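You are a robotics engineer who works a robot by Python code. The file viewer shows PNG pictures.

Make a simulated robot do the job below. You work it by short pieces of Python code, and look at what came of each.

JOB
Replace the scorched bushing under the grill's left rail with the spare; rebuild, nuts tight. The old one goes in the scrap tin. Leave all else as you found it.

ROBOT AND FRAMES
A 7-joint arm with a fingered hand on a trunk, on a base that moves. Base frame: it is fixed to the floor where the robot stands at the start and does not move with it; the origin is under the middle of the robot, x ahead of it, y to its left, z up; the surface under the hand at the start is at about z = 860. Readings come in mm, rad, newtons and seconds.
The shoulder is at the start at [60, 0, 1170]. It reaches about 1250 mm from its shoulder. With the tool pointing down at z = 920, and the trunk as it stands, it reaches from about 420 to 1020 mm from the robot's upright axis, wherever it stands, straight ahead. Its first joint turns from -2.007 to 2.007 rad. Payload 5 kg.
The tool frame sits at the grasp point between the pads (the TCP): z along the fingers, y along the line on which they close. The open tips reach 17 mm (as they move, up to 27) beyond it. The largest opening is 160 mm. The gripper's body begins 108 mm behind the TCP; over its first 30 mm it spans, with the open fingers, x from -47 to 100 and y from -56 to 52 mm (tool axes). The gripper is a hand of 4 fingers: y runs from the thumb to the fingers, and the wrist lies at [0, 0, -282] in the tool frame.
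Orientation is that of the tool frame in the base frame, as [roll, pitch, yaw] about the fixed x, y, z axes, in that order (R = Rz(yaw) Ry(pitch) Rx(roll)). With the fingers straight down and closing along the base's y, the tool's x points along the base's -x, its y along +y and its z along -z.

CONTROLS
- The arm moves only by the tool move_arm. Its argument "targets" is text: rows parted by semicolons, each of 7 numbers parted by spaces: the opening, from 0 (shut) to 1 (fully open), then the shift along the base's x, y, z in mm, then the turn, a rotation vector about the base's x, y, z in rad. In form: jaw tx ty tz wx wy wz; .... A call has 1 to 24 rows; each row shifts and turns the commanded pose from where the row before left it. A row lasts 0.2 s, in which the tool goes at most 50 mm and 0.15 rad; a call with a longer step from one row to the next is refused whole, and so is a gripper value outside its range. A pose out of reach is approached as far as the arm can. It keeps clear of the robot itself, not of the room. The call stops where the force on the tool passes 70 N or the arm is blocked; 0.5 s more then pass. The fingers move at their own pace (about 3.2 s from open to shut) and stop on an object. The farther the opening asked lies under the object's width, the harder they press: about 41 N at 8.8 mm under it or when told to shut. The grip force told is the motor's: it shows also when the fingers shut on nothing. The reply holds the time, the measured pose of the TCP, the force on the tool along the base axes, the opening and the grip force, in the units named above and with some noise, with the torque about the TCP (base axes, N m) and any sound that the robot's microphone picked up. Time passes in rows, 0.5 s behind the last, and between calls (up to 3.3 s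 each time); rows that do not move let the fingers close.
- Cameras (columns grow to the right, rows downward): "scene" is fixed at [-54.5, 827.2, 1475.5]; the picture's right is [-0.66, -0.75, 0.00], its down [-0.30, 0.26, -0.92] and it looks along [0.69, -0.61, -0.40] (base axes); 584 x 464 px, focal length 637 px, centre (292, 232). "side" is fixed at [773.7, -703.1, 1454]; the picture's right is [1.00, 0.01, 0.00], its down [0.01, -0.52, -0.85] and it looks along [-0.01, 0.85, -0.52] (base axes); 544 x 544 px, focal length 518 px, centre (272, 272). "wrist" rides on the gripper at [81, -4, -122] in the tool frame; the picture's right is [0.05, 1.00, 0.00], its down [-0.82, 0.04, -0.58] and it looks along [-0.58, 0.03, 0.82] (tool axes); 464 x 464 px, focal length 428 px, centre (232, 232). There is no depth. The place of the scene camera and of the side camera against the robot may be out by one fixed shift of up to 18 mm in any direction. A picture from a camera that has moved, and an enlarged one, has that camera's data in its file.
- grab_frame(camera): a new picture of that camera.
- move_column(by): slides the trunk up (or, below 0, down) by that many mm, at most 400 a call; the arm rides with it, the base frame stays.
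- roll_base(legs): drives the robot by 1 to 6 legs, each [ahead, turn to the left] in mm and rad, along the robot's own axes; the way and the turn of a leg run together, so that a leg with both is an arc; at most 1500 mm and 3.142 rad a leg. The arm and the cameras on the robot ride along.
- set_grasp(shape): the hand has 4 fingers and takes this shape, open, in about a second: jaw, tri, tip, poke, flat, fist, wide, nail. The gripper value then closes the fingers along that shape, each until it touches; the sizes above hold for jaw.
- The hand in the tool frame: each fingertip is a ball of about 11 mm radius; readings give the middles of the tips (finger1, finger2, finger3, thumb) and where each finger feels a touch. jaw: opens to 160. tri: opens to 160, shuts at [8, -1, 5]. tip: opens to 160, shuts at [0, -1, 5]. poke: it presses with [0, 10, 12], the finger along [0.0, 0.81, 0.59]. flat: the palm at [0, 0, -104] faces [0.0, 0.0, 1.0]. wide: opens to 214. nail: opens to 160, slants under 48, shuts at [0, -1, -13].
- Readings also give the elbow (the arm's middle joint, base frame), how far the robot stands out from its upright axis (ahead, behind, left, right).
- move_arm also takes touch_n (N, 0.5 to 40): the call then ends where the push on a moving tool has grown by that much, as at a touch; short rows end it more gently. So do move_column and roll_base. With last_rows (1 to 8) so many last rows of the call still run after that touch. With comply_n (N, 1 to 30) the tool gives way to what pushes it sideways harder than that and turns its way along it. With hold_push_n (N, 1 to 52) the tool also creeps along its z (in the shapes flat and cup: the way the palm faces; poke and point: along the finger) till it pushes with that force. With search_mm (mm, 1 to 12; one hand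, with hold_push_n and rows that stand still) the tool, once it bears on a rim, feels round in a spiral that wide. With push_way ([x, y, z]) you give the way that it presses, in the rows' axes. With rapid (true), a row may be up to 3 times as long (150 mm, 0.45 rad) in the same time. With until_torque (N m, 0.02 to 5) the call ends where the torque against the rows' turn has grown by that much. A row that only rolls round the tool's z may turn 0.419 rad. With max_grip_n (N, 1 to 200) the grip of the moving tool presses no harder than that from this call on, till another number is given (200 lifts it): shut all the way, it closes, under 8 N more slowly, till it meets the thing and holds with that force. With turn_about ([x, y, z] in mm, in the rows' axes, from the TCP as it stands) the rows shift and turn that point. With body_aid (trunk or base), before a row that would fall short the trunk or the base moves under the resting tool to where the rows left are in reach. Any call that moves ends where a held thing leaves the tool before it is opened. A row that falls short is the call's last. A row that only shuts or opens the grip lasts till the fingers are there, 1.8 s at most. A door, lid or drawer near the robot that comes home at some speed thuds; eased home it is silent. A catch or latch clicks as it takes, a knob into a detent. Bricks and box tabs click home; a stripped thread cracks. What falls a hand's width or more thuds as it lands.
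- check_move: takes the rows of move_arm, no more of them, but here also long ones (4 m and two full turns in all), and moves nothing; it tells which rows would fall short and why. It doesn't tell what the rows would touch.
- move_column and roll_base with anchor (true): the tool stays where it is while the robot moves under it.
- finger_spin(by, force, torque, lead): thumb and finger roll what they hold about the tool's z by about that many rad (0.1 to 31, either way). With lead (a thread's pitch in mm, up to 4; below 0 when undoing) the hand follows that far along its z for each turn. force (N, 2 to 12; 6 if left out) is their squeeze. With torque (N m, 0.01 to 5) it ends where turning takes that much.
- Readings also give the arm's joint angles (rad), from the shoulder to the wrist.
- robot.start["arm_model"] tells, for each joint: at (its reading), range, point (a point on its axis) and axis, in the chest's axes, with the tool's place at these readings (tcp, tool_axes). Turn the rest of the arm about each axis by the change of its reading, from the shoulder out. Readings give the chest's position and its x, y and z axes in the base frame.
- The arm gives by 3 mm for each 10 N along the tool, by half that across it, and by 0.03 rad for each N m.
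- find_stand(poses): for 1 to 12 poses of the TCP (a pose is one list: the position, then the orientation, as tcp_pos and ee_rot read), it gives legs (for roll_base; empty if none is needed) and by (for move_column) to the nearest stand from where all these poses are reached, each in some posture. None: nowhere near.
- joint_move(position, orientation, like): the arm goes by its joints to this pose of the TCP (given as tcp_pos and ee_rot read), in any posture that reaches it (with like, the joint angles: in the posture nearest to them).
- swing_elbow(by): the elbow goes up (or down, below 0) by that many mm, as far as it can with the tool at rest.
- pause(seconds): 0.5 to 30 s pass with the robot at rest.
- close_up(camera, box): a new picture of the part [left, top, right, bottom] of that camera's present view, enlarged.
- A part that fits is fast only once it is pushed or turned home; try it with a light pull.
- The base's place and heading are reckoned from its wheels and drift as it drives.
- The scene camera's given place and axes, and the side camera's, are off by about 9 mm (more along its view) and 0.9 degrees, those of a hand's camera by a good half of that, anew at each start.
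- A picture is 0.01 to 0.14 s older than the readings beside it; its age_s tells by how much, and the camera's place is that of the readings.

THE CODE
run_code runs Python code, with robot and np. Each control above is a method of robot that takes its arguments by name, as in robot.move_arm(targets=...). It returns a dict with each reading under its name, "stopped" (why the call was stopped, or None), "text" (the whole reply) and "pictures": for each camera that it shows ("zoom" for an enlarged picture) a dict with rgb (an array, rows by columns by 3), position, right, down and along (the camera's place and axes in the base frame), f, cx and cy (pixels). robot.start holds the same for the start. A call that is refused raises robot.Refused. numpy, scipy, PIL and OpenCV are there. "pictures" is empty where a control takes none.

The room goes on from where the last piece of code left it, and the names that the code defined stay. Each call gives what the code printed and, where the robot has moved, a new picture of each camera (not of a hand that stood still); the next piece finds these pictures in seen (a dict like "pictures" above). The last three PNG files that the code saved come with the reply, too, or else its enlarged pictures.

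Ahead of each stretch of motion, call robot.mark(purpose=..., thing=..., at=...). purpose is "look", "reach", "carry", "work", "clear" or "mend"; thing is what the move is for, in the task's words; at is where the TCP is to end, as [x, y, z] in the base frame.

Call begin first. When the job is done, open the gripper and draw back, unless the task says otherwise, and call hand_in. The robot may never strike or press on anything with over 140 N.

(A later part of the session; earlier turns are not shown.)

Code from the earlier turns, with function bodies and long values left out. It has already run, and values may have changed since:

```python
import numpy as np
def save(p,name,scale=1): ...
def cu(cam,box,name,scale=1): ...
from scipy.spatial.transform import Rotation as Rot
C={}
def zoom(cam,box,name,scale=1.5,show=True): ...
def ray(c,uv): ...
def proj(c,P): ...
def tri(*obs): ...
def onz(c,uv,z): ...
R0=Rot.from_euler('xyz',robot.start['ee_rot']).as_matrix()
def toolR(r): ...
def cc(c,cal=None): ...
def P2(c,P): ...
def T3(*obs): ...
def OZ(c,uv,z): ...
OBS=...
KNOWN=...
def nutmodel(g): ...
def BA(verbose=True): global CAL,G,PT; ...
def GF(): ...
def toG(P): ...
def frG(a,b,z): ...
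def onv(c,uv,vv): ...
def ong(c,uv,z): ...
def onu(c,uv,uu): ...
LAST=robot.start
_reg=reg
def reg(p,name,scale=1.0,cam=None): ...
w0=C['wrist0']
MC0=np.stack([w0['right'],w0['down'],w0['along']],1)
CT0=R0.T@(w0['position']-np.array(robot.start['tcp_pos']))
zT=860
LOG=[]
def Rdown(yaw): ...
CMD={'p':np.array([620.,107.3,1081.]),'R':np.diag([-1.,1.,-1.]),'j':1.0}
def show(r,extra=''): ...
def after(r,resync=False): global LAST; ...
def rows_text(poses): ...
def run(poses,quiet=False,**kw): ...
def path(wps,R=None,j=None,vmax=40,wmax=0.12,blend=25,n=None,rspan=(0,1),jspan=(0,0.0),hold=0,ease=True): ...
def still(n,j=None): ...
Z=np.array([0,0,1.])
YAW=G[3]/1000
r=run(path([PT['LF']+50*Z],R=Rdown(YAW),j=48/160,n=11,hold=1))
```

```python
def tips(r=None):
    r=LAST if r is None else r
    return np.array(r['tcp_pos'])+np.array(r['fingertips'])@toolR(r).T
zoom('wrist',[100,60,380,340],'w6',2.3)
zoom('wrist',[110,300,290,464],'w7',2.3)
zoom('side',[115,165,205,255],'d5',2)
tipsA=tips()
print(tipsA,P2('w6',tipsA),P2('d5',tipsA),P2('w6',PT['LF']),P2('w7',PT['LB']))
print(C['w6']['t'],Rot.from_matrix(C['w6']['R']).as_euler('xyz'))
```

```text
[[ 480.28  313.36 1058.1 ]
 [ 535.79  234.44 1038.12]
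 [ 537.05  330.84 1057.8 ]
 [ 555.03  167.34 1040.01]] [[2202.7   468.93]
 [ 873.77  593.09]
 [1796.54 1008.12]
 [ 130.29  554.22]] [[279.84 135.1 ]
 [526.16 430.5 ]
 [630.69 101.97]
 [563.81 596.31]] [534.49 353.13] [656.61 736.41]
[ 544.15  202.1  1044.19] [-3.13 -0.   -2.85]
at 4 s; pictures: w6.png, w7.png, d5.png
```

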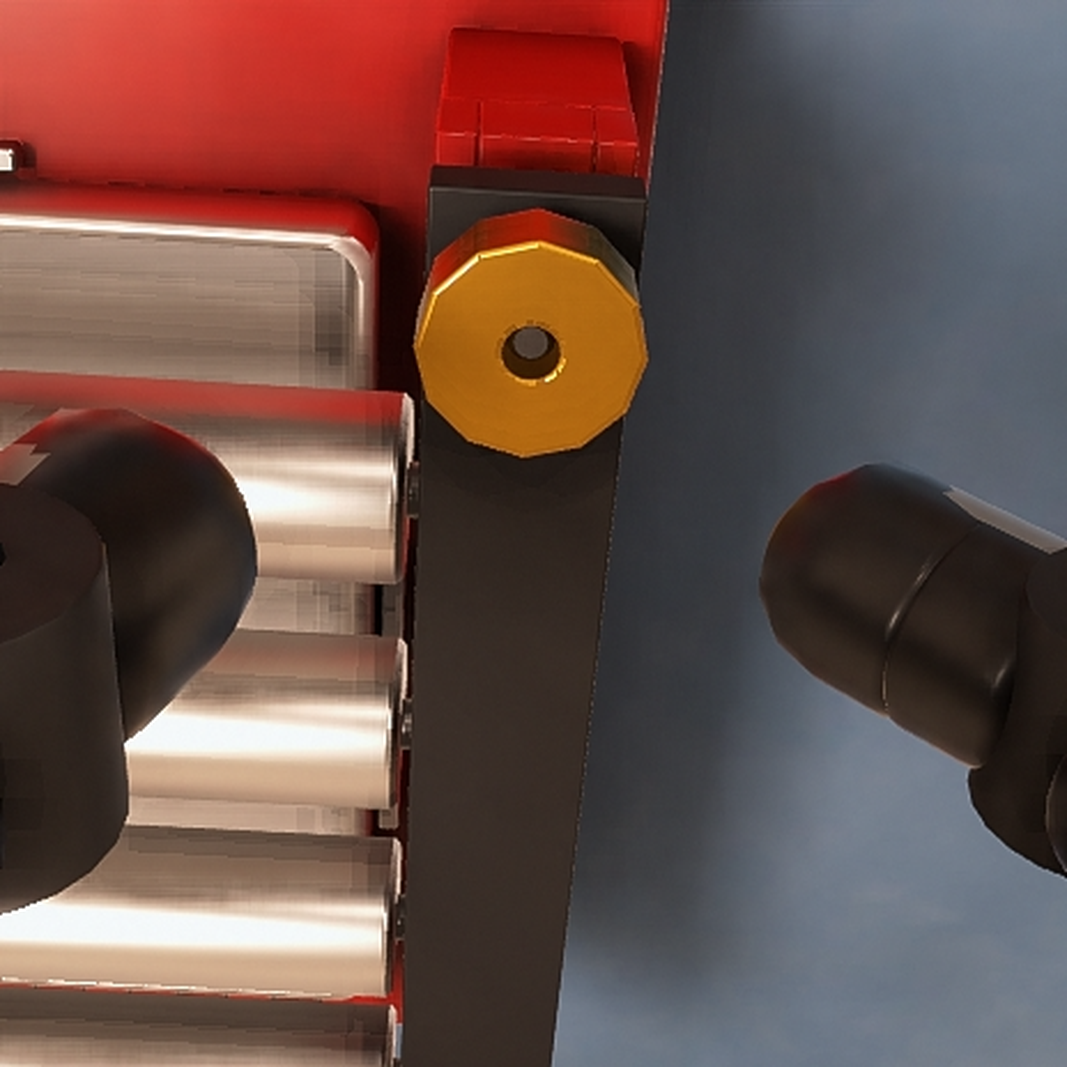

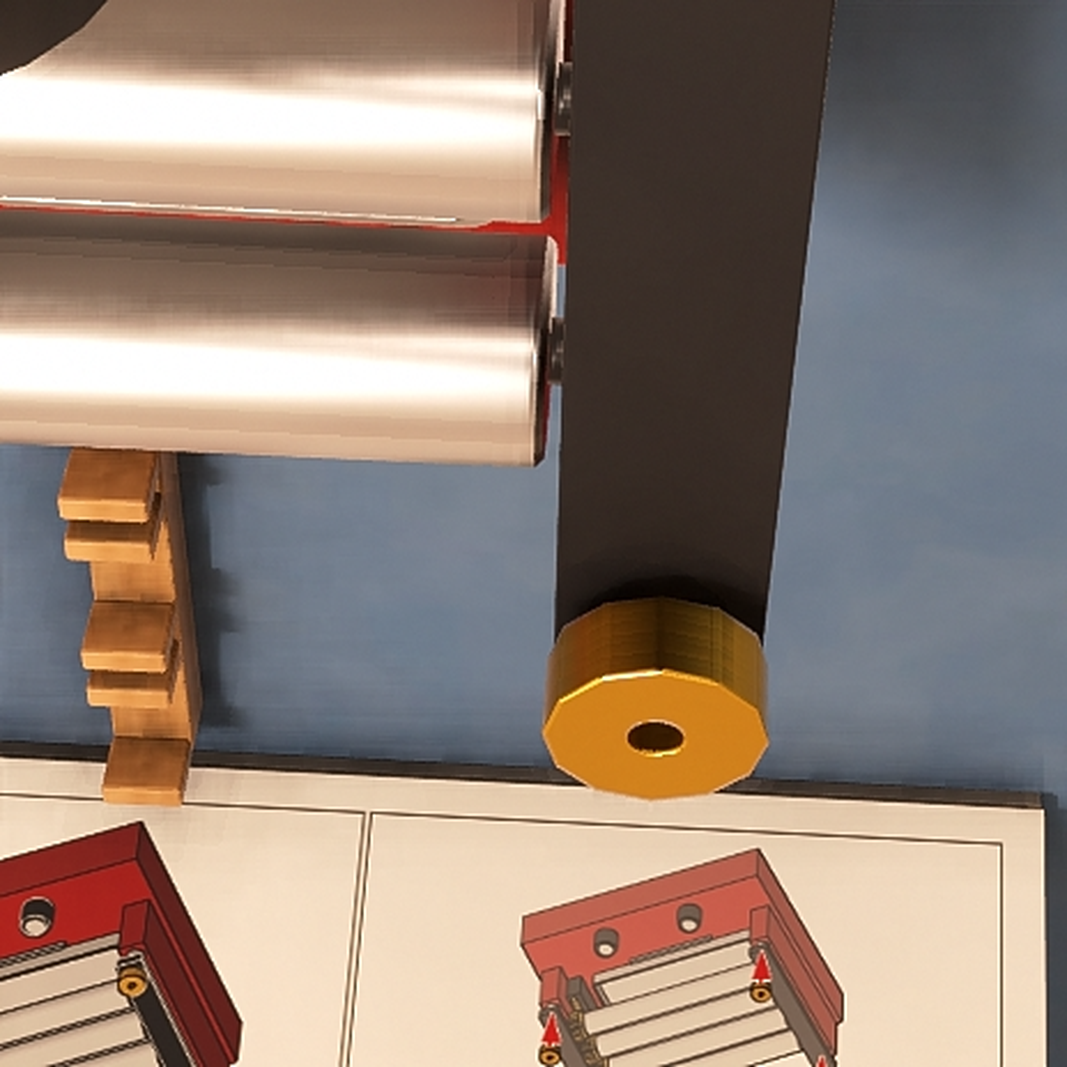

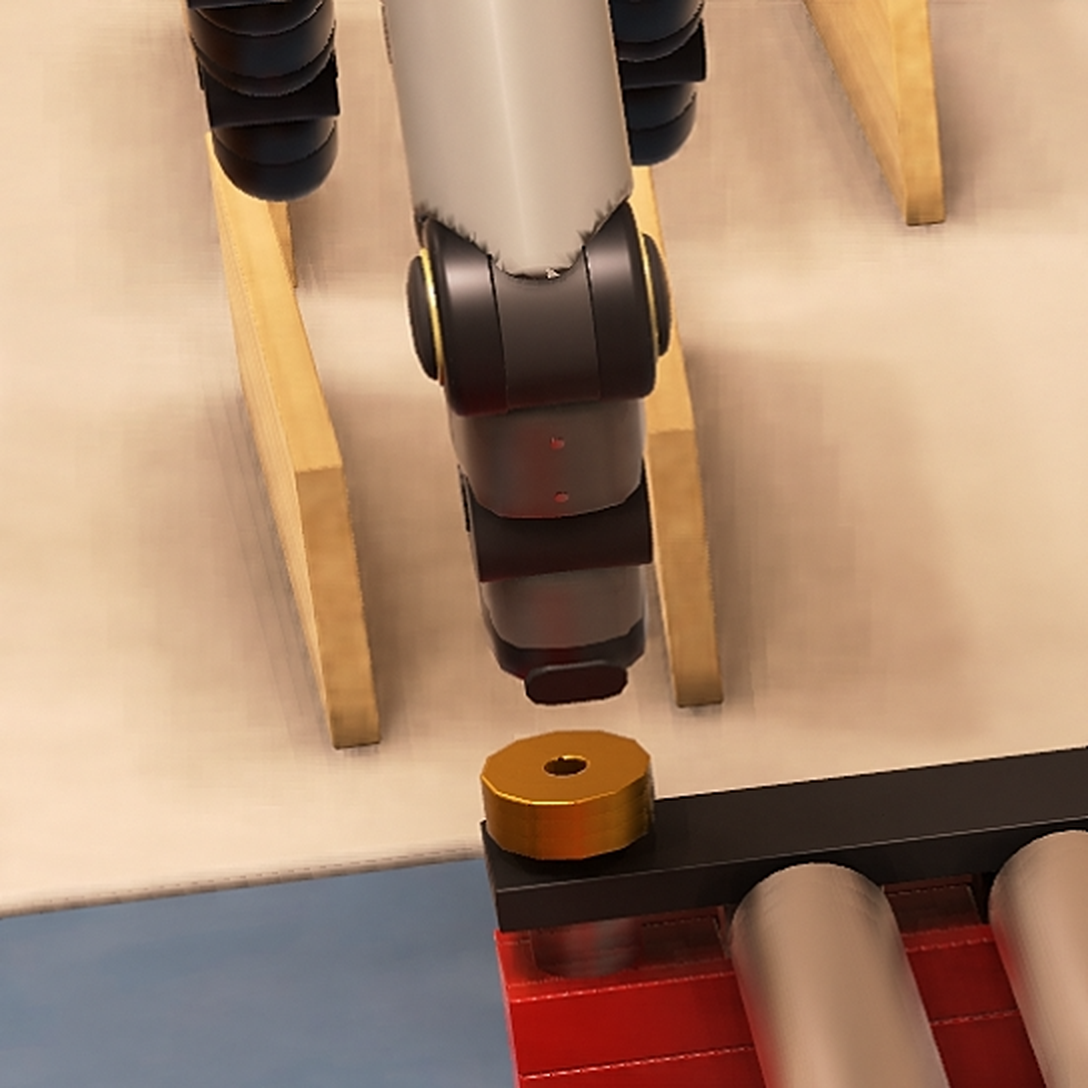

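```python
OBS['LF']+=[('w6',(531,352)),('d5',(565,765))]
OBS['LB']+=[('w7',(656,737))]
OBS['rackL'].append(('w7',(145,795)));OBS['qLF'].append(('w7',(131,985)))
KNOWN+= [('w6',(868,578),tipsA[1],1.5),('w6',(130,545),tipsA[3],1.5),('d5',(274,139),tipsA[0],1.5)]
KNOWN=[k for i,k in enumerate(KNOWN) if i not in (2,6)]
BA(False)
print(PT['LF'],PT['LB'],OZ('w6',(531,352),G[2]))
YAW=G[3]/1000
u,v,_=GF()
tgt=PT['LF']+0.5*v+1.2*Z
err=np.array([1.0,-0.4,0.7])
robot.mark(purpose='reach',thing="left rail's front nut",at=tgt.tolist())
r=run(path([tgt-err*0.7],R=Rdown(YAW),j=36/160,n=6,hold=1))
print(toG(tips()))
```

```text
cost 9.897236683802742 G [681.03  87.06 993.45 290.52 196.64 301.08] sd [0.95 1.   0.94 3.21 0.82 1.  ]
{'scene': array([  2.46,   7.25, -10.09, -17.14,  -2.14,   0.52]), 'side': array([ -7.71,   2.69, -10.5 ,   5.55,  -0.99,  -2.28]), 'wrist': array([-0.64, -0.6 , -1.9 ,  4.15, -2.68, -4.65])}
[543.7  203.13 993.45] [732.1  259.46 993.45] [543.71 202.97 993.45]
t=5.7 stop=None tcp=[541.2 205.3 993.3] G=[-100.1   153.34  993.3 ] cmd-err=[-1.66  1.41 -0.86] roterr(mrad)=[-5.36 -1.61  3.07] F=[-0.2, -0.1, 0.3] M=[0.01, -0.03, -0.03] gap=35.0 grip=0.0 
[[-130.48  278.43 1007.8 ]
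 [-100.58  181.7   987.04]
 [ -70.58  278.91 1007.7 ]
 [ -99.9   122.71  989.27]]
at 6 s; pictures: scene, wrist, side
```

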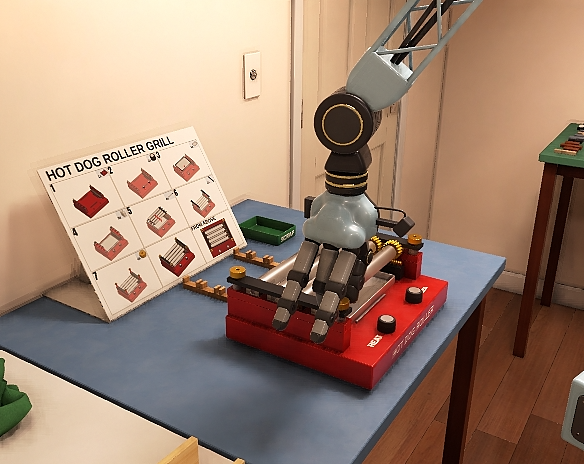

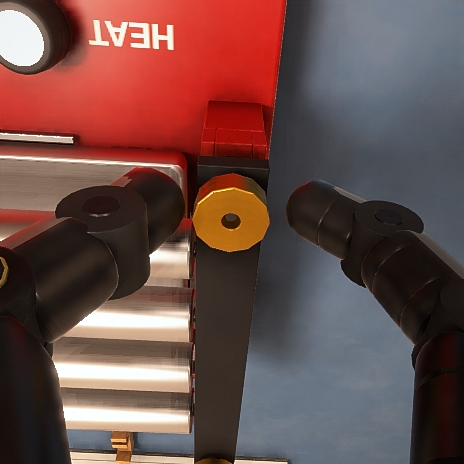

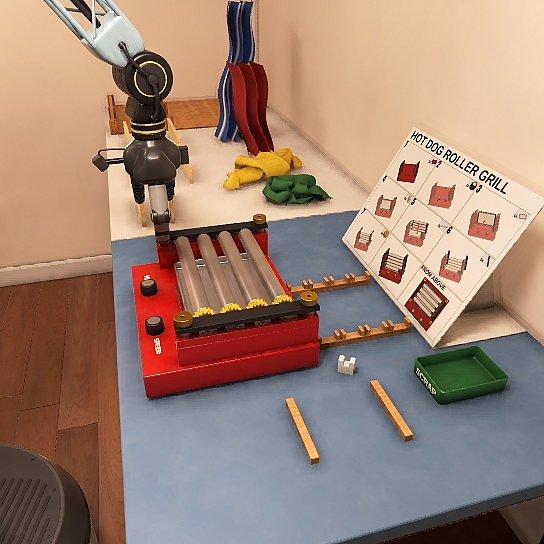

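```python
for i in range(4):
    g=robot.grab_frame(camera='wrist')
    c=reg(g['pictures']['wrist'],'tmp',1,'wrist')
    print(list(g.keys()) if i==0 else '',g.get('tcp_pos'),c['t'],c['position'],Rot.from_matrix(c['R']).as_euler('xyz')*1000)
print(g['text'])
zoom('wrist',[130,120,330,320],'w8',2.3)
print(P2('w8',PT['LF']),P2('w8',tips()))
```

```text
['stopped', 'text', 'taken', 'pictures'] None [539.54 205.1  993.65] [ 462.9  177.5 1115.7] [-3133.52    -1.3  -2847.21]
 None [539.54 205.1  993.65] [ 462.9  177.5 1115.7] [-3133.52    -1.3  -2847.21]
 None [539.54 205.1  993.65] [ 462.9  177.5 1115.7] [-3133.52    -1.3  -2847.21]
 None [539.54 205.1  993.65] [ 462.9  177.5 1115.7] [-3133.52    -1.3  -2847.21]
taken
[519.99 547.73] [[2917.85  336.07]
 [ 982.7   492.74]
 [2350.25 1099.02]
 [ 104.74  469.47]]
at 6 s; pictures: w8.png
```

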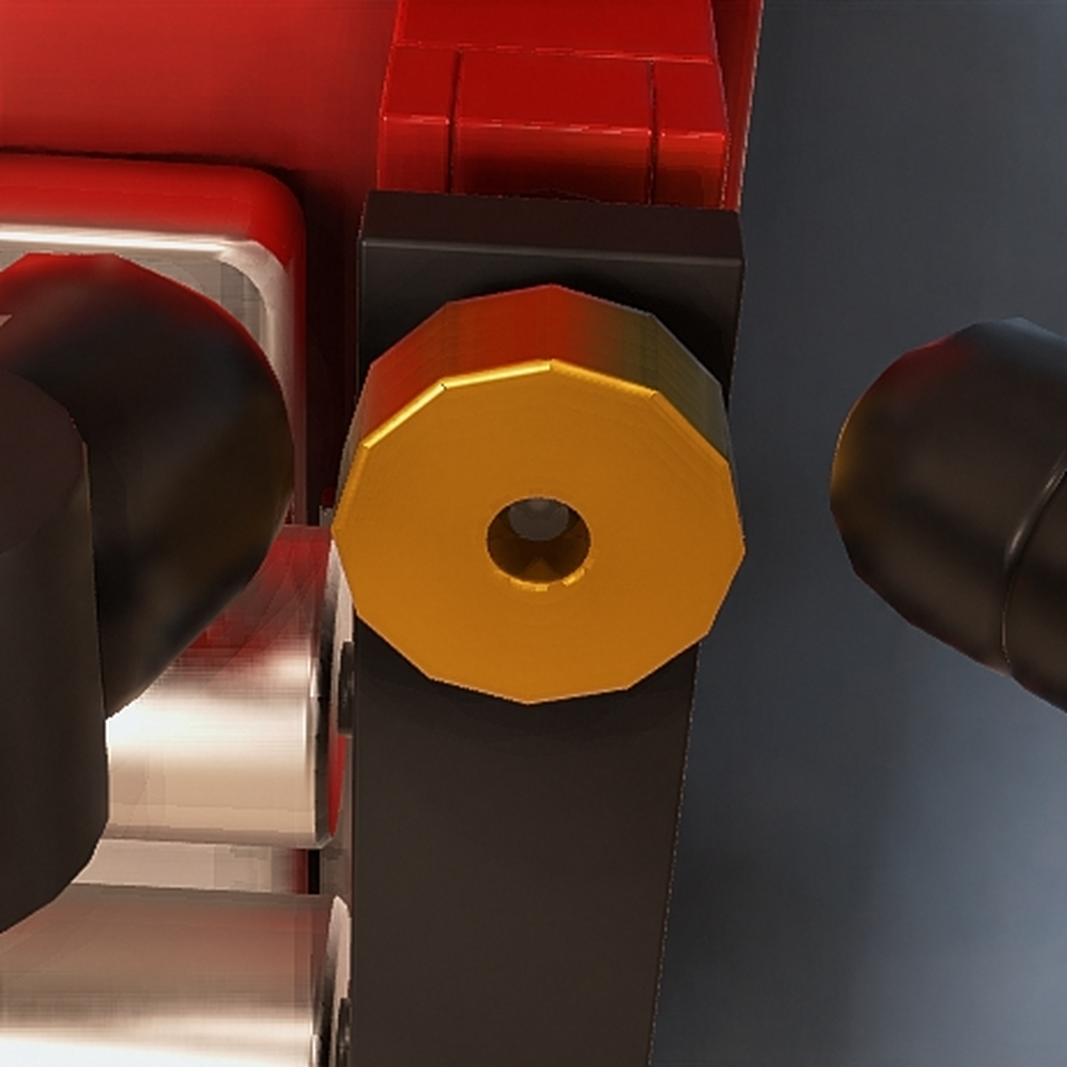

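```python
d=2.0*u-1.7*v+0.8*Z
r=run(path([CMD['p']+d],j=31/160,n=2,hold=1)+[(CMD['p']+d,CMD['R'],0.0)]+[(CMD['p']+d,CMD['R'],0.0)]*3,max_grip_n=15)
print(r['text'])
zoom('wrist',[130,120,330,320],'w9',2.3)
print(C['w9']['t'],P2('w9',PT['LF']),P2('w9',tips()))
```

```text
t=7.9 stop=None tcp=[545.2 204.  993.3] G=[-96.64 150.94 993.3 ] cmd-err=[-0.06  1.17 -1.66] roterr(mrad)=[-5.36 -1.61  3.07] F=[1.6, 0.9, 0.2] M=[-0.02, 0.0, -0.01] gap=22.9 grip=15.5 
time: 7.9
tcp_pos: [545.2, 204.0, 993.3]
ee_rot: [-3.136, 0.0, -2.848]
contact_force: [1.6, 0.9, 0.2]
mean force: [0.63, 0.26, 0.27]
moment: [-0.02, 0.0, -0.01]
finger_gap: 22.9
finger_force: 15.5
shape: tip
fingertips: [[29.7, 102.0, 2.3], [-0.2, 21.2, 6.1], [-30.0, 101.9, 2.2], [-0.1, -23.5, 3.6]]
touch: [-, [2.1, 14.2, 6.4], -, [2.3, -13.5, 3.5]]
joint angles: [-0.176, 0.374, 0.26, 2.143, -0.168, 0.642, -1.309]
elbow: [275.2, 51.4, 1619.8]
joints allow a turn about the tool's z of: [5.411, -2.618]
trunk travel left (down, up): [-525.0, 465.0]
robot x, y, heading: [-1.5, -2.4, -0.0]
stands out: [614.0, 310.0, 350.0, 350.0]
chest position: [1.4, -0.9, 1170.6]
chest axes: [[1.0, 0.0, -0.0002], [0.0, 1.0, -0.0002], [0.0002, 0.0002, 1.0]]
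[545.15 203.81 992.88] [567.9  492.79] [[2324.4   157.77]
 [ 887.07  481.86]
 [1917.3   902.3 ]
 [ 215.27  467.37]]
at 8 s; pictures: scene, wrist, side, w9.png
```

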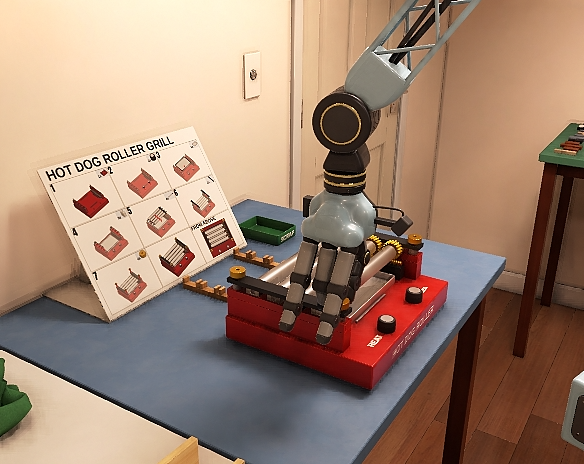

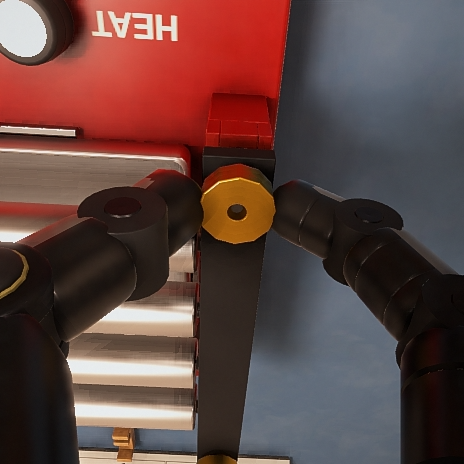

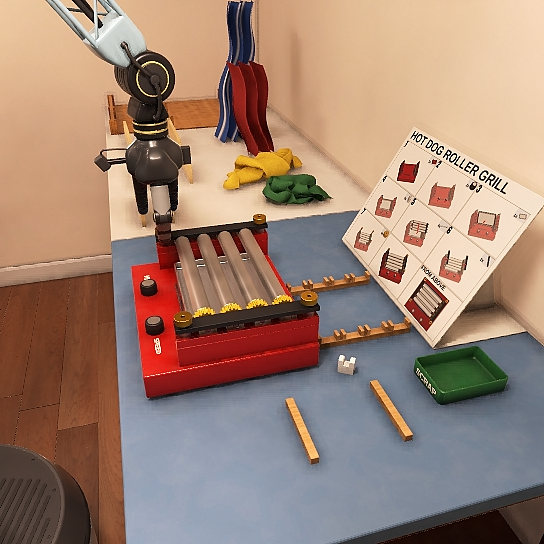

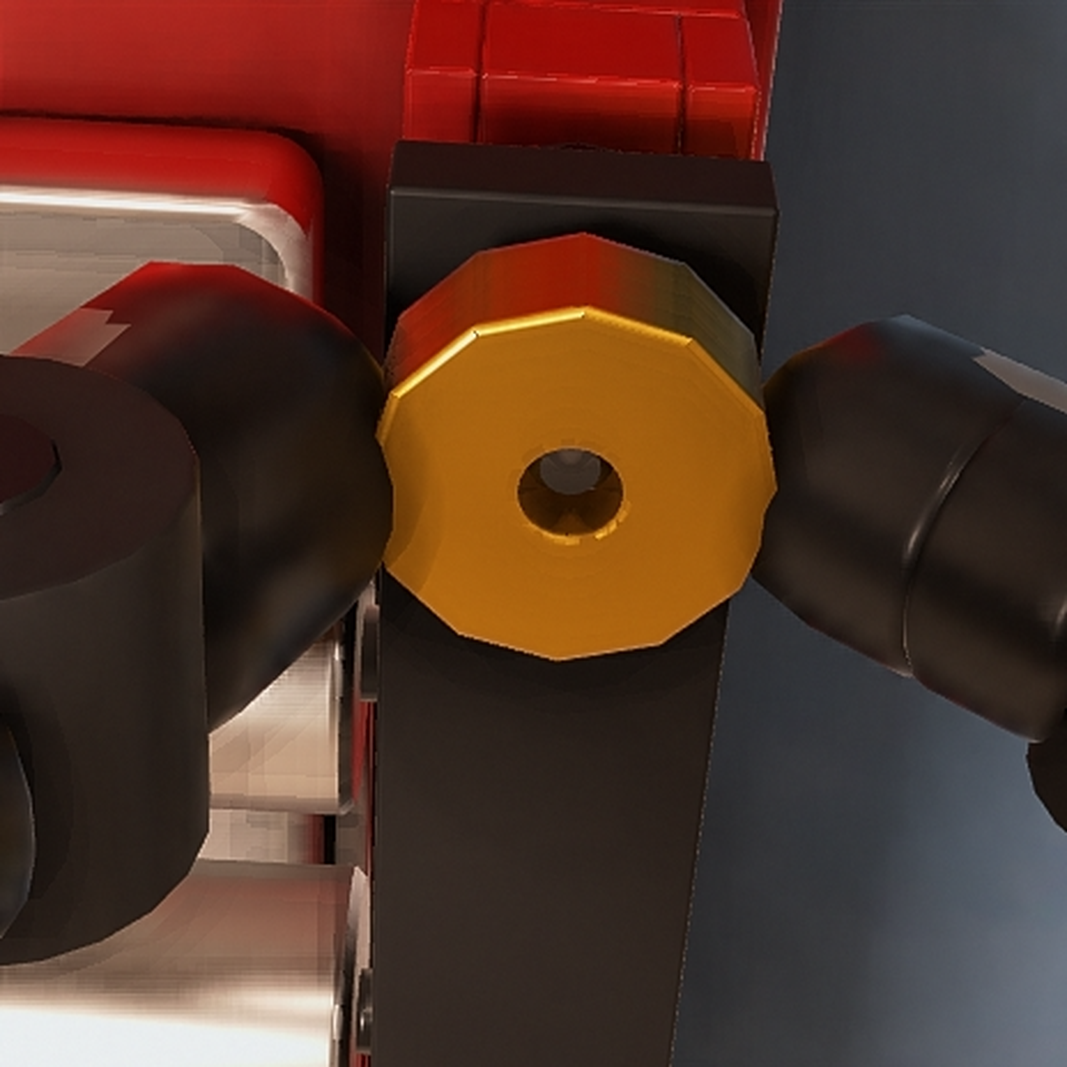

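```python
robot.mark(purpose='work',thing="left rail's front nut",at=CMD['p'].round(1).tolist())
def RZ(a): return Rot.from_euler('z',a).as_matrix()
p0=CMD['p']-0.8*u
r=run(path([p0],R=RZ(0.24)@CMD['R'],j=0,n=6,ease=False),max_grip_n=30,until_torque=0.12)
print(r['text'])
```

```text
t=9.4 stop=None tcp=[545.6 202.1 993.9] G=[-96.8  149.01 993.9 ] cmd-err=[ 1.1  -0.5  -1.06] roterr(mrad)=[ 2.01 -4.62 -5.93] F=[3.3, 3.2, -0.5] M=[0.02, 0.0, -0.01] gap=22.7 grip=29.8 
time: 9.4
tcp_pos: [545.6, 202.1, 993.9]
ee_rot: [-3.141, 0.005, -2.617]
contact_force: [3.3, 3.2, -0.5]
moment: [0.02, 0.0, -0.01]
finger_gap: 22.7
finger_force: 29.8
shape: tip
fingertips: [[29.9, 105.3, 0.6], [0.4, 19.5, 6.0], [-29.8, 106.1, 0.7], [0.3, -21.6, 2.8]]
touch: [-, [3.0, 13.5, 5.9], -, [3.2, -13.2, 2.7]]
joint angles: [-0.12, 0.379, 0.321, 2.147, -0.195, 0.639, -1.517]
elbow: [277.3, 40.9, 1620.1]
joints allow a turn about the tool's z of: [5.76, -2.269]
trunk travel left (down, up): [-525.0, 465.0]
robot x, y, heading: [-1.5, -2.4, -0.0]
stands out: [614.0, 310.0, 350.0, 350.0]
chest position: [1.6, -0.6, 1170.6]
chest axes: [[1.0, 0.0001, -0.0004], [-0.0001, 1.0, -0.0004], [0.0004, 0.0004, 1.0]]
at 9 s; pictures: scene, wrist, side
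```

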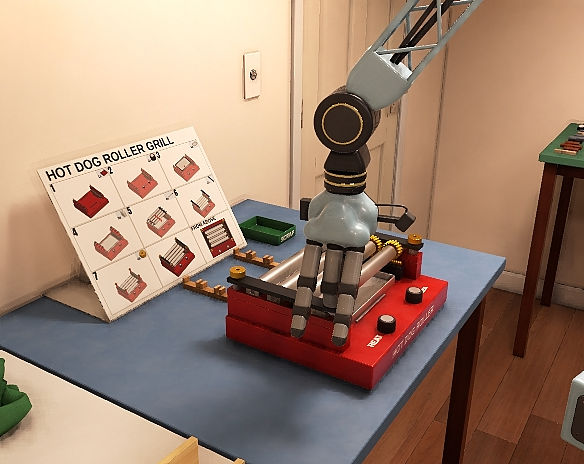

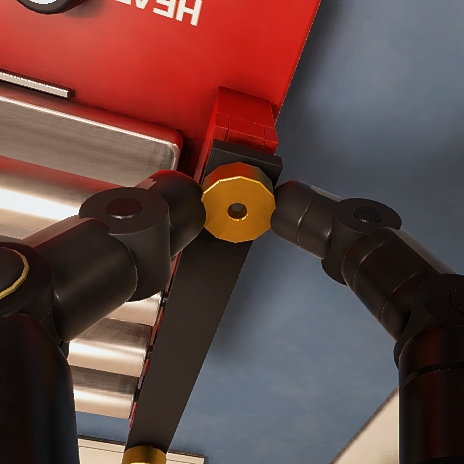

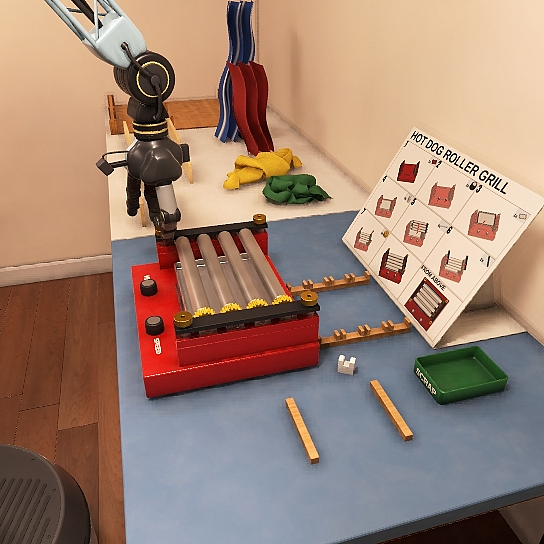

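```python
def nut_in(cam,box,name):
    return zoom(cam,box,name,2)
r=run(path([CMD['p']-1.2*u+0.6*v],j=0,n=1,hold=1),max_grip_n=6)
r=after(robot.finger_spin(by=-12.56,force=6,lead=-1.0));print(r['text'])
zoom('wrist',[130,120,330,320],'w10',2.3)
zoom('scene',[305,275,385,339],'s7',2)
zoom('side',[115,165,205,255],'d6',2)
```

```text
t=10.2 stop=None tcp=[543.9 204.2 994. ] G=[-97.83 151.51 994.  ] cmd-err=[ 0.72  1.36 -0.96] roterr(mrad)=[ 2.01 -4.62 -5.93] F=[3.6, 1.3, 0.5] M=[0.02, 0.0, 0.0] gap=22.2 grip=8.1 
time: 101.6
tcp_pos: [553.7, 207.7, 997.7]
ee_rot: [3.118, -0.068, 1.749]
contact_force: [0.1, 0.1, 0.1]
mean force: [0.36, 0.25, 0.6]
moment: [0.01, -0.03, -0.03]
finger_gap: 79.5
finger_force: 0.1
shape: tip
fingertips: [[29.9, 121.2, -12.1], [-0.6, 49.8, 5.7], [-30.2, 124.9, -14.8], [0.7, -53.2, 4.4]]
touch: [-, [-5.7, 50.9, 19.2], -, -]
joint angles: [-0.321, 0.358, 0.049, 2.143, 0.079, 0.606, 0.126]
elbow: [264.4, 69.0, 1621.9]
trunk travel left (down, up): [-525.0, 465.0]
robot x, y, heading: [-1.5, -2.4, -0.0]
stands out: [699.0, 310.0, 350.0, 350.0]
chest position: [1.3, -0.9, 1170.6]
chest axes: [[1.0, 0.0, -0.0001], [0.0, 1.0, -0.0001], [0.0001, 0.0001, 1.0]]
fingers rolled: -4.398
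strokes: 8
at 102 s; pictures: scene, wrist, side, w10.png, s7.png, d6.png
```

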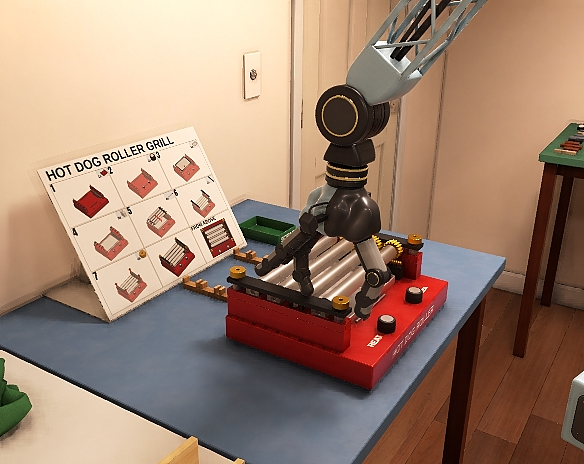

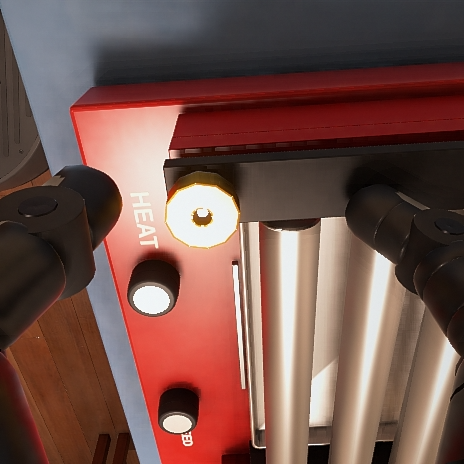

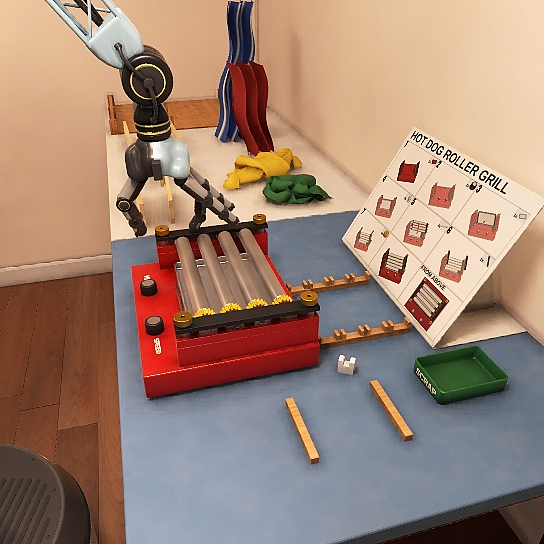

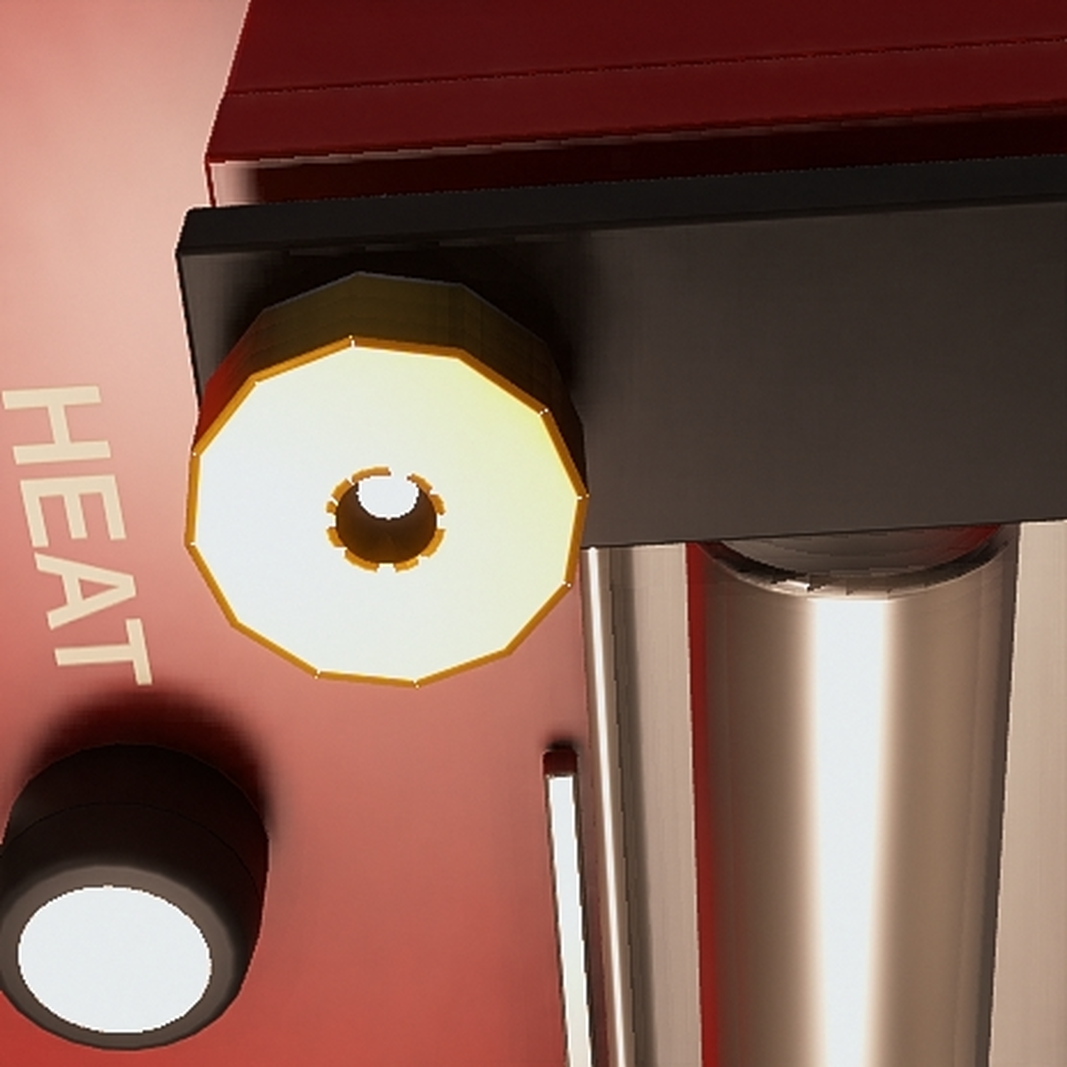

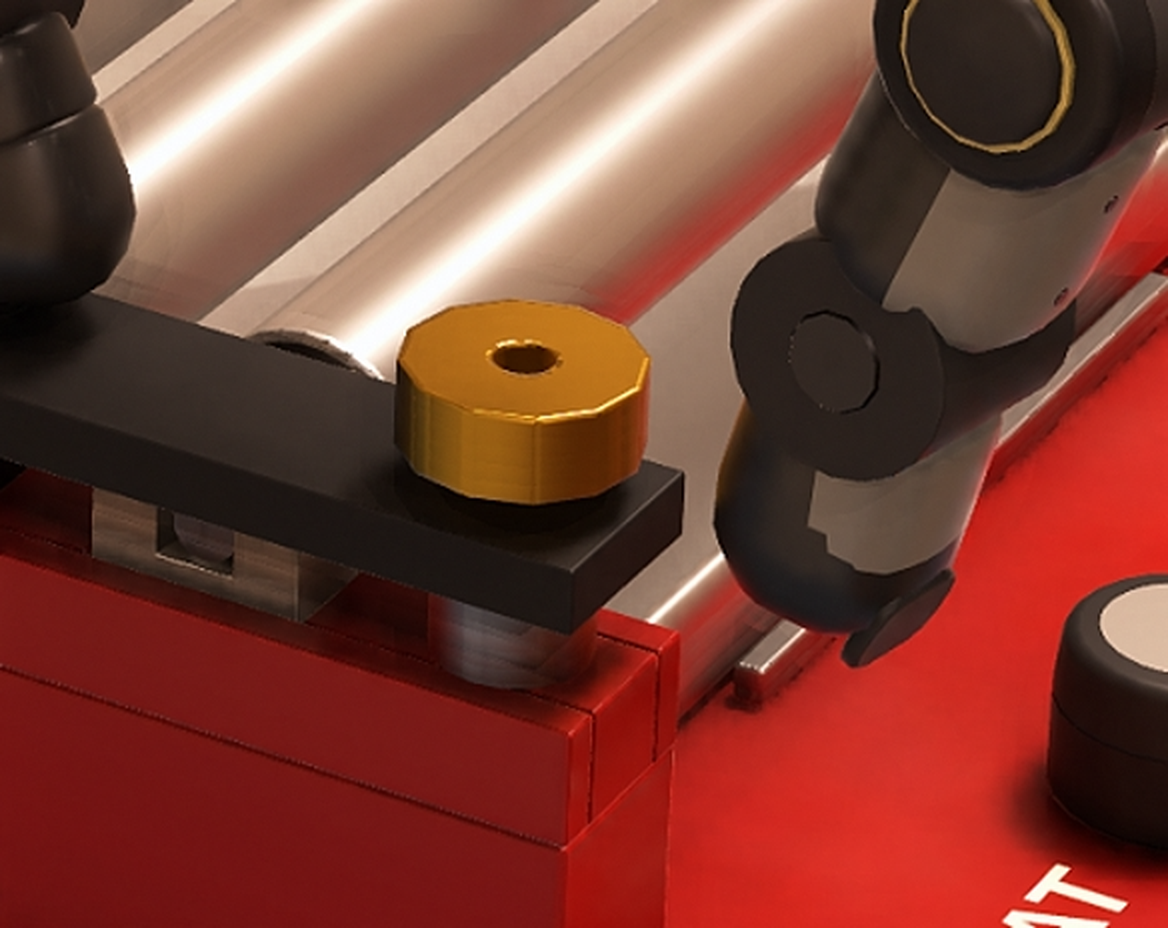

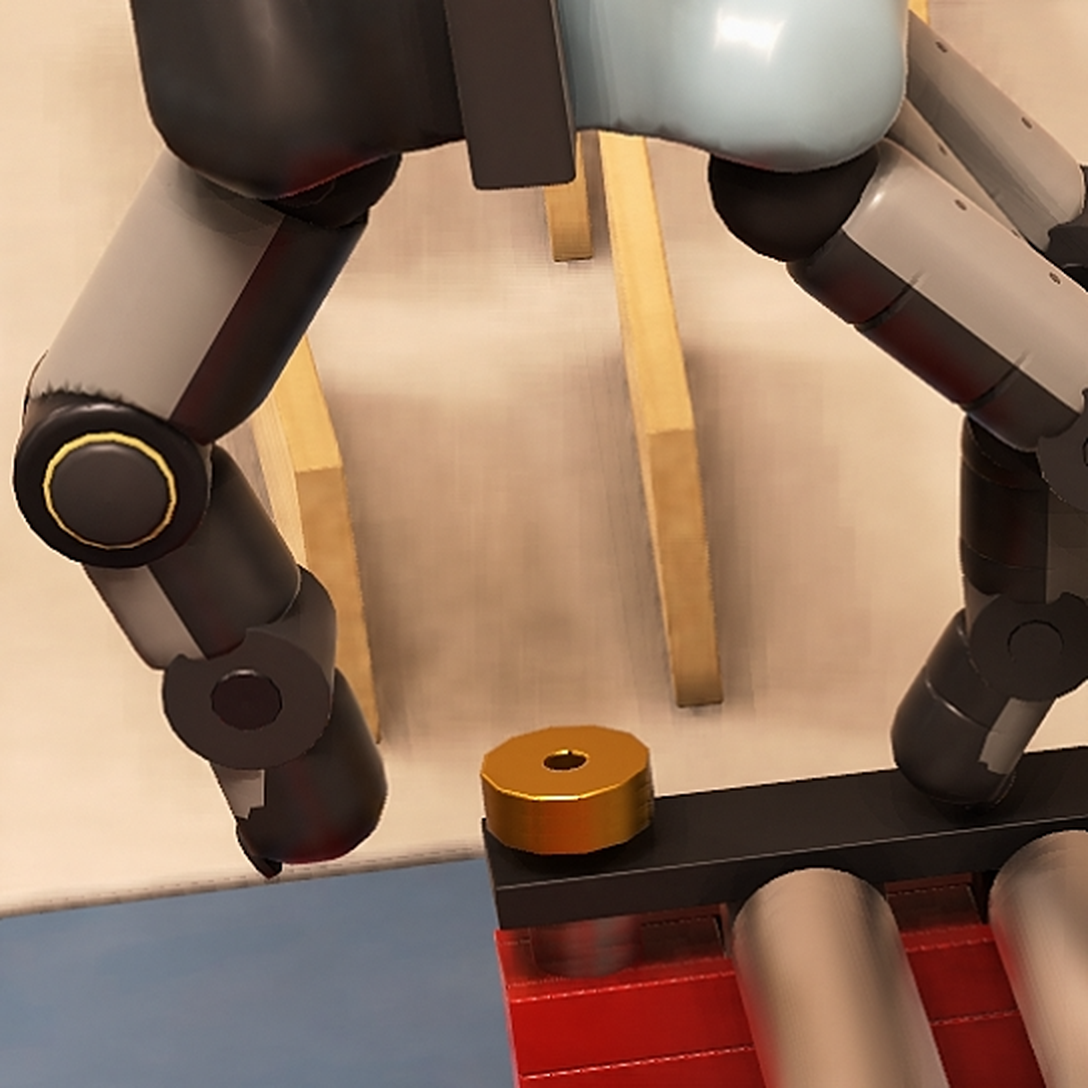

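```python
R=toolR(LAST);p=np.array(LAST['tcp_pos'])
print('touch',toG(p+R@np.array([-5.7,50.9,19.2])),toG(tips()))
print('nut now',T3(('s7',(524,357)),('d6',(565,760)),('w10',(387,519))),'before',T3(('s4',(814,219)),('d5',(565,765)),('w9',(571,492))))
print(onu('d5',(565,765),-98.3),onv('d5',(565,765),150.5),onv('d6',(565,760),150.5),onv('s4',(814,219),150.5),onv('s7',(524,357),150.5))
print('thumb nail tip',T3(('s7',(851,665)),('d6',(270,878))))
N=T3(('s7',(851,665)),('d6',(270,878)))[0];print(R.T@(N-p))
print(P2('s7',tips()[3]),P2('d6',tips()[3]),P2('d6',tips()[1]))
print('rail corner',onv('s4',(868,423),162.5),onv('s7',(572,571),162.5))
print(LAST.keys())
```

```text
touch [-36.92 141.86 979.36] [[  35.92  167.14 1014.65]
 [ -37.86  146.17  993.15]
 [  32.79  106.96 1013.35]
 [-140.06  159.08  992.11]]
nut now (array([544.29, 202.61, 994.48]), [0.4319081826413817, 0.45877565720684516, 0.6673273231402863]) before (array([543.55, 203.16, 993.65]), [0.14758814512366972, 0.14583691450125053, 0.13310968659033795])
[-98.3  151.08 993.35] [-98.33 150.5  993.64] [-98.23 150.5  994.52] [-98.53 150.5  993.72] [-98.5  150.5  994.52]
thumb nail tip (array([496.26, 199.49, 975.88]), [1.8727990882465169, 1.872799088246552])
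[  0.62 -58.49  20.54]
[841.35 517.26] [297.61 782.53] [944.1  733.31]
rail corner [-111.98  162.5   979.  ] [-111.3  162.5  978.4]
dict_keys(['stopped', 'text', 'time', 'tcp_pos', 'ee_rot', 'contact_force', 'mean force', 'moment', 'finger_gap', 'finger_force', 'shape', 'fingertips', 'touch', 'joint angles', 'elbow', 'trunk travel left (down, up)', 'robot x, y, heading', 'stands out', 'chest position', 'chest axes', 'fingers rolled', 'strokes', 'pictures'])
at 102 s; pictures: none, as the robot has not moved
```

```python
after(LAST,resync=True);CMD['j']=79.5/160
def yaw_of(R): 
    y=R[:,1];return np.arctan2(-y[0],y[1])
y0=yaw_of(CMD['R']);print(y0)
NUT={'LF':np.array([543.65,203.1,993.5]),'LB':np.array([732.1,259.45,993.5])}
tgt=NUT['LF'].copy();tgt[2]=1001.0
robot.mark(purpose='mend',thing="left rail's front nut",at=tgt.tolist())
up=CMD['p']+4.5*Z
ps=[(up,CMD['R'],CMD['j'])]
sv=dict(CMD);CMD['p']=up
ps+=path([tgt],R=Rdown(y0),j=33/160,n=5,hold=1)
CMD.update(sv)
r=run(ps,max_grip_n=8)
print(toG(tips()),r['joint angles'],r.get('touch'))
zoom('wrist',[130,120,330,320],'w10',2.3)
print(C['w10']['t'],OZ('w10',(550,480),994.4))
```

```text
-1.3941960140601048
t=103.5 stop=None tcp=[ 543.9  202.1 1002.2] G=[ -98.43  149.5  1002.2 ] cmd-err=[ 0.25 -1.    1.2 ] roterr(mrad)=[-1.97 -6.03 -0.39] F=[-0.2, -0.4, -0.3] M=[0.0, -0.02, 0.0] gap=34.8 grip=3.2 
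[[  28.86  165.63 1016.91]
 [ -73.86  147.56  996.83]
 [  18.07  105.66 1013.77]
 [-128.62  153.76  999.33]] [-0.389, 0.347, 0.005, 2.145, -0.007, 0.646, 0.225] None
[ 545.87  200.2  1001.88] [545.21 197.39 994.4 ]
at 103 s; pictures: scene, wrist, side, w10.png
```

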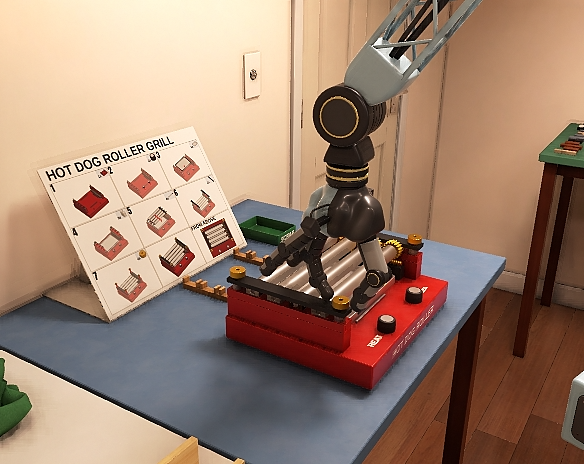

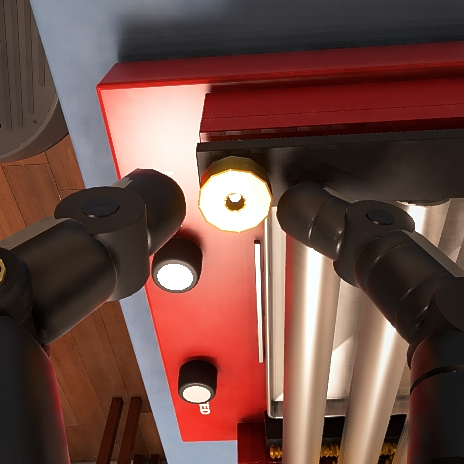

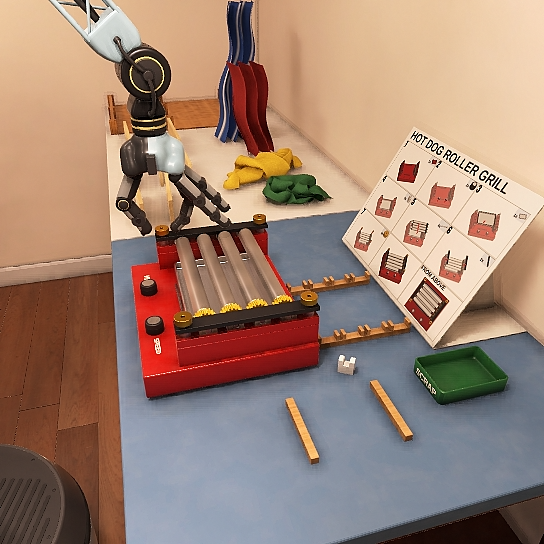

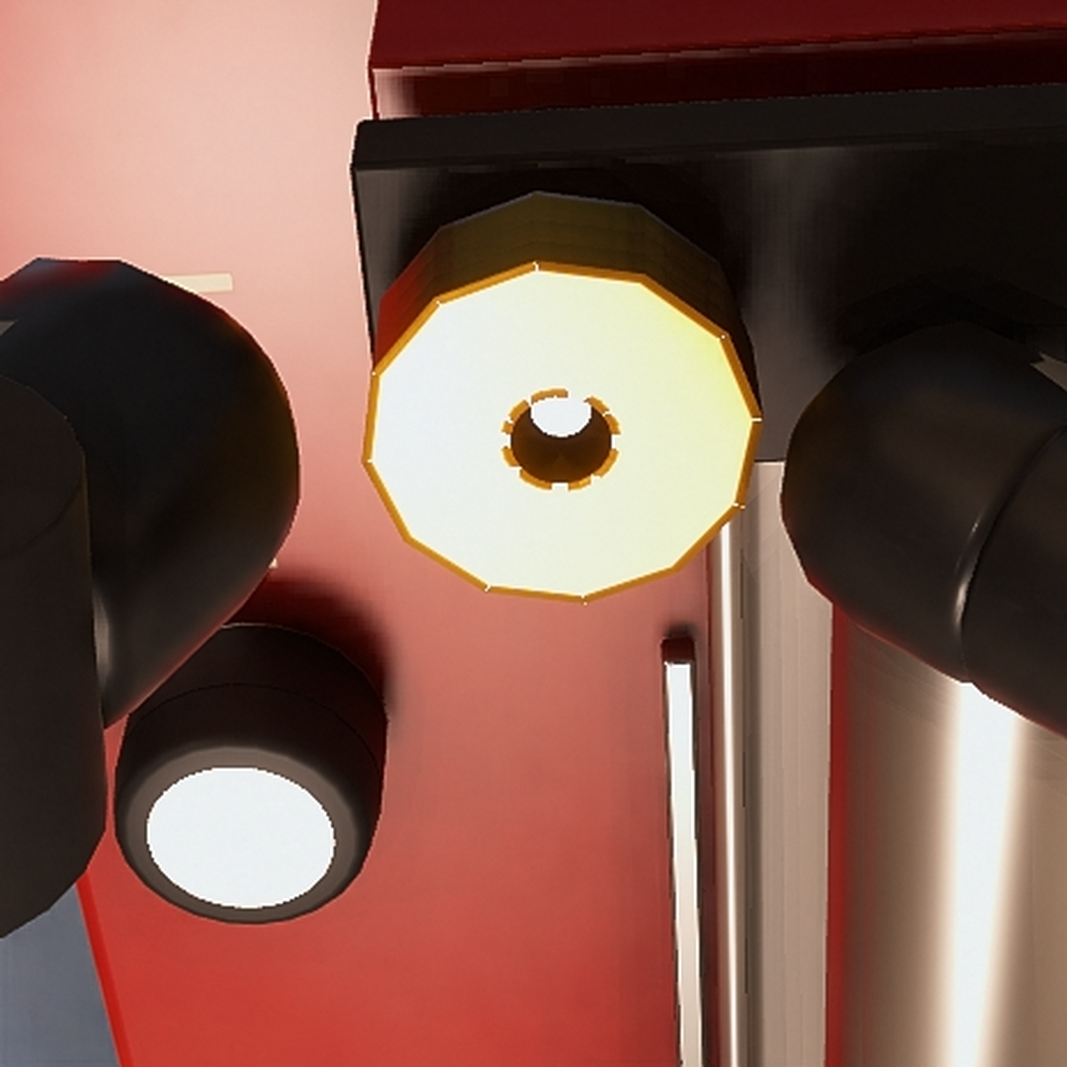

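```python
print(OZ('w10',(561,440),994.4),NUT['LF'])
am=robot.start['arm_model']
def FK(r):
    q=np.array(r['joint angles'])-np.array(am['at'])
    T=np.eye(4)
    for a,pt,ax in zip(q,am['point'],am['axis']):
        ax=np.array(ax)/np.linalg.norm(ax);Q=Rot.from_rotvec(a*ax).as_matrix()
        M=np.eye(4);M[:3,:3]=Q;M[:3,3]=np.array(pt)-Q@np.array(pt);T=T@M
    p=T[:3,:3]@np.array(am['tcp'])+T[:3,3]
    A=np.array(r['chest axes']).T
    return np.array(r['chest position'])+A@p, A@T[:3,:3]@np.array(am['tool_axes']).T
for r in [robot.start]+LOG:
    p,R=FK(r);print(r['time'],r['tcp_pos'],p,Rot.from_matrix(R).as_euler('xyz')*1000,r['ee_rot'])
c=reg(seen['wrist'],'tmp',1,'wrist');print(c['t'],Rot.from_matrix(c['R']).as_euler('xyz')*1000,seen['wrist']['position'],C['w10']['position'])
```

```text
[545.19 200.67 994.4 ] [543.65 203.1  993.5 ]
0.0 [620.0, 107.3, 1080.9] [ 620.77  106.3  1081.53] [-3140.36     0.57  3141.28] [-3.139, -0.001, -3.142]
0.9 [620.0, 107.3, 1080.9] [ 620.77  106.3  1081.53] [-3140.36     0.57  3141.28] [-3.139, -0.001, -3.142]
3.8 [544.7, 202.9, 1044.2] [ 545.61  201.8  1044.02] [-3135.92    -0.   -2848.29] [-3.136, 0.0, -2.848]
5.7 [541.2, 205.3, 993.3] [541.57 202.35 994.17] [-3134.82    -2.34 -2847.96] [-3.136, 0.0, -2.848]
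7.9 [545.2, 204.0, 993.3] [546.78 202.15 994.75] [-3135.48     1.41 -2849.67] [-3.136, 0.0, -2.848]
9.4 [545.6, 202.1, 993.9] [546.15 202.33 993.74] [ 3140.82     2.98 -2618.81] [-3.141, 0.005, -2.617]
10.2 [543.9, 204.2, 994.0] [546.15 202.69 995.  ] [-3140.47     5.16 -2617.4 ] [-3.141, 0.005, -2.617]
101.6 [553.7, 207.7, 997.7] [555.47 205.7  998.57] [3117.65  -67.9  1748.08] [3.118, -0.068, 1.749]
101.6 [553.7, 207.7, 997.7] [555.47 205.7  998.57] [3117.65  -67.9  1748.08] [3.118, -0.068, 1.749]
103.5 [543.9, 202.1, 1002.2] [ 545.75  199.43 1002.82] [3137.57    1.89 1745.12] [3.136, 0.003, 1.747]
[ 545.87  200.2  1001.88] [3139.58    0.93 1747.65] [ 526.2  279.6 1123.7] [ 526.2  279.6 1123.7]
at 103 s; pictures: none, as the robot has not moved
```

```python
def vis_tcp(c,uv,P):
    """true TCP from a known point seen at uv (height of P and of the tool trusted)"""
    return C[c]['t']-(OZ(c,uv,P[2])-P)
print(vis_tcp('w6',(531,352),NUT['LF']),vis_tcp('w8',(539,540),NUT['LF']),vis_tcp('w9',(571,492),NUT['LF']),vis_tcp('w10',(561,440),NUT['LF']+0.9*Z))
def roll_rows(p,R,a,j,dz=0,step=0.41):
    n=int(np.ceil(abs(a)/step));out=[]
    for i in range(1,n+1): out.append((p+Z*dz*i/n,RZ(a*i/n)@R,j))
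    return out
robot.mark(purpose='work',thing="left rail's front nut",at=CMD['p'].round(1).tolist())
p=CMD['p']+np.array([-0.5,0.4,-0.6]);R=CMD['R']
ps=[(p,R,CMD['j']),(p,R,0.0)]+roll_rows(p,R,2.7,0.0)
r=run(ps,max_grip_n=8)
print(r['joint angles'],r.get('touch'),r['fingertips'])
TURN={'LF':0.24+4.4+2.7}
zoom('wrist',[130,120,330,320],'w11',2.3)
zoom('side',[115,165,205,255],'d6',2)
```

```text
[ 544.11  202.24 1044.19] [540.55 204.11 993.65] [545.24 203.62 992.88] [ 544.33  202.64 1001.88]
t=106.6 stop=None tcp=[ 543.2  203.3 1001.9] G=[ -98.75  150.85 1001.9 ] cmd-err=[ 0.05 -0.2   1.5 ] roterr(mrad)=[ 2.75 -1.35  7.79] F=[-0.3, 3.2, 0.5] M=[-0.02, 0.0, -0.02] gap=19.4 grip=7.7 
[0.148, 0.421, 0.644, 2.143, -0.393, 0.693, -2.122] [None, [0.6, 13.8, 7.2], None, [-0.2, -12.7, 5.9]] [[30.9, 94.0, 4.0], [0.4, 20.4, 7.5], [-30.3, 95.3, 4.2], [0.0, -22.5, 3.5]]
at 107 s; pictures: scene, wrist, side, w11.png, d6.png
```

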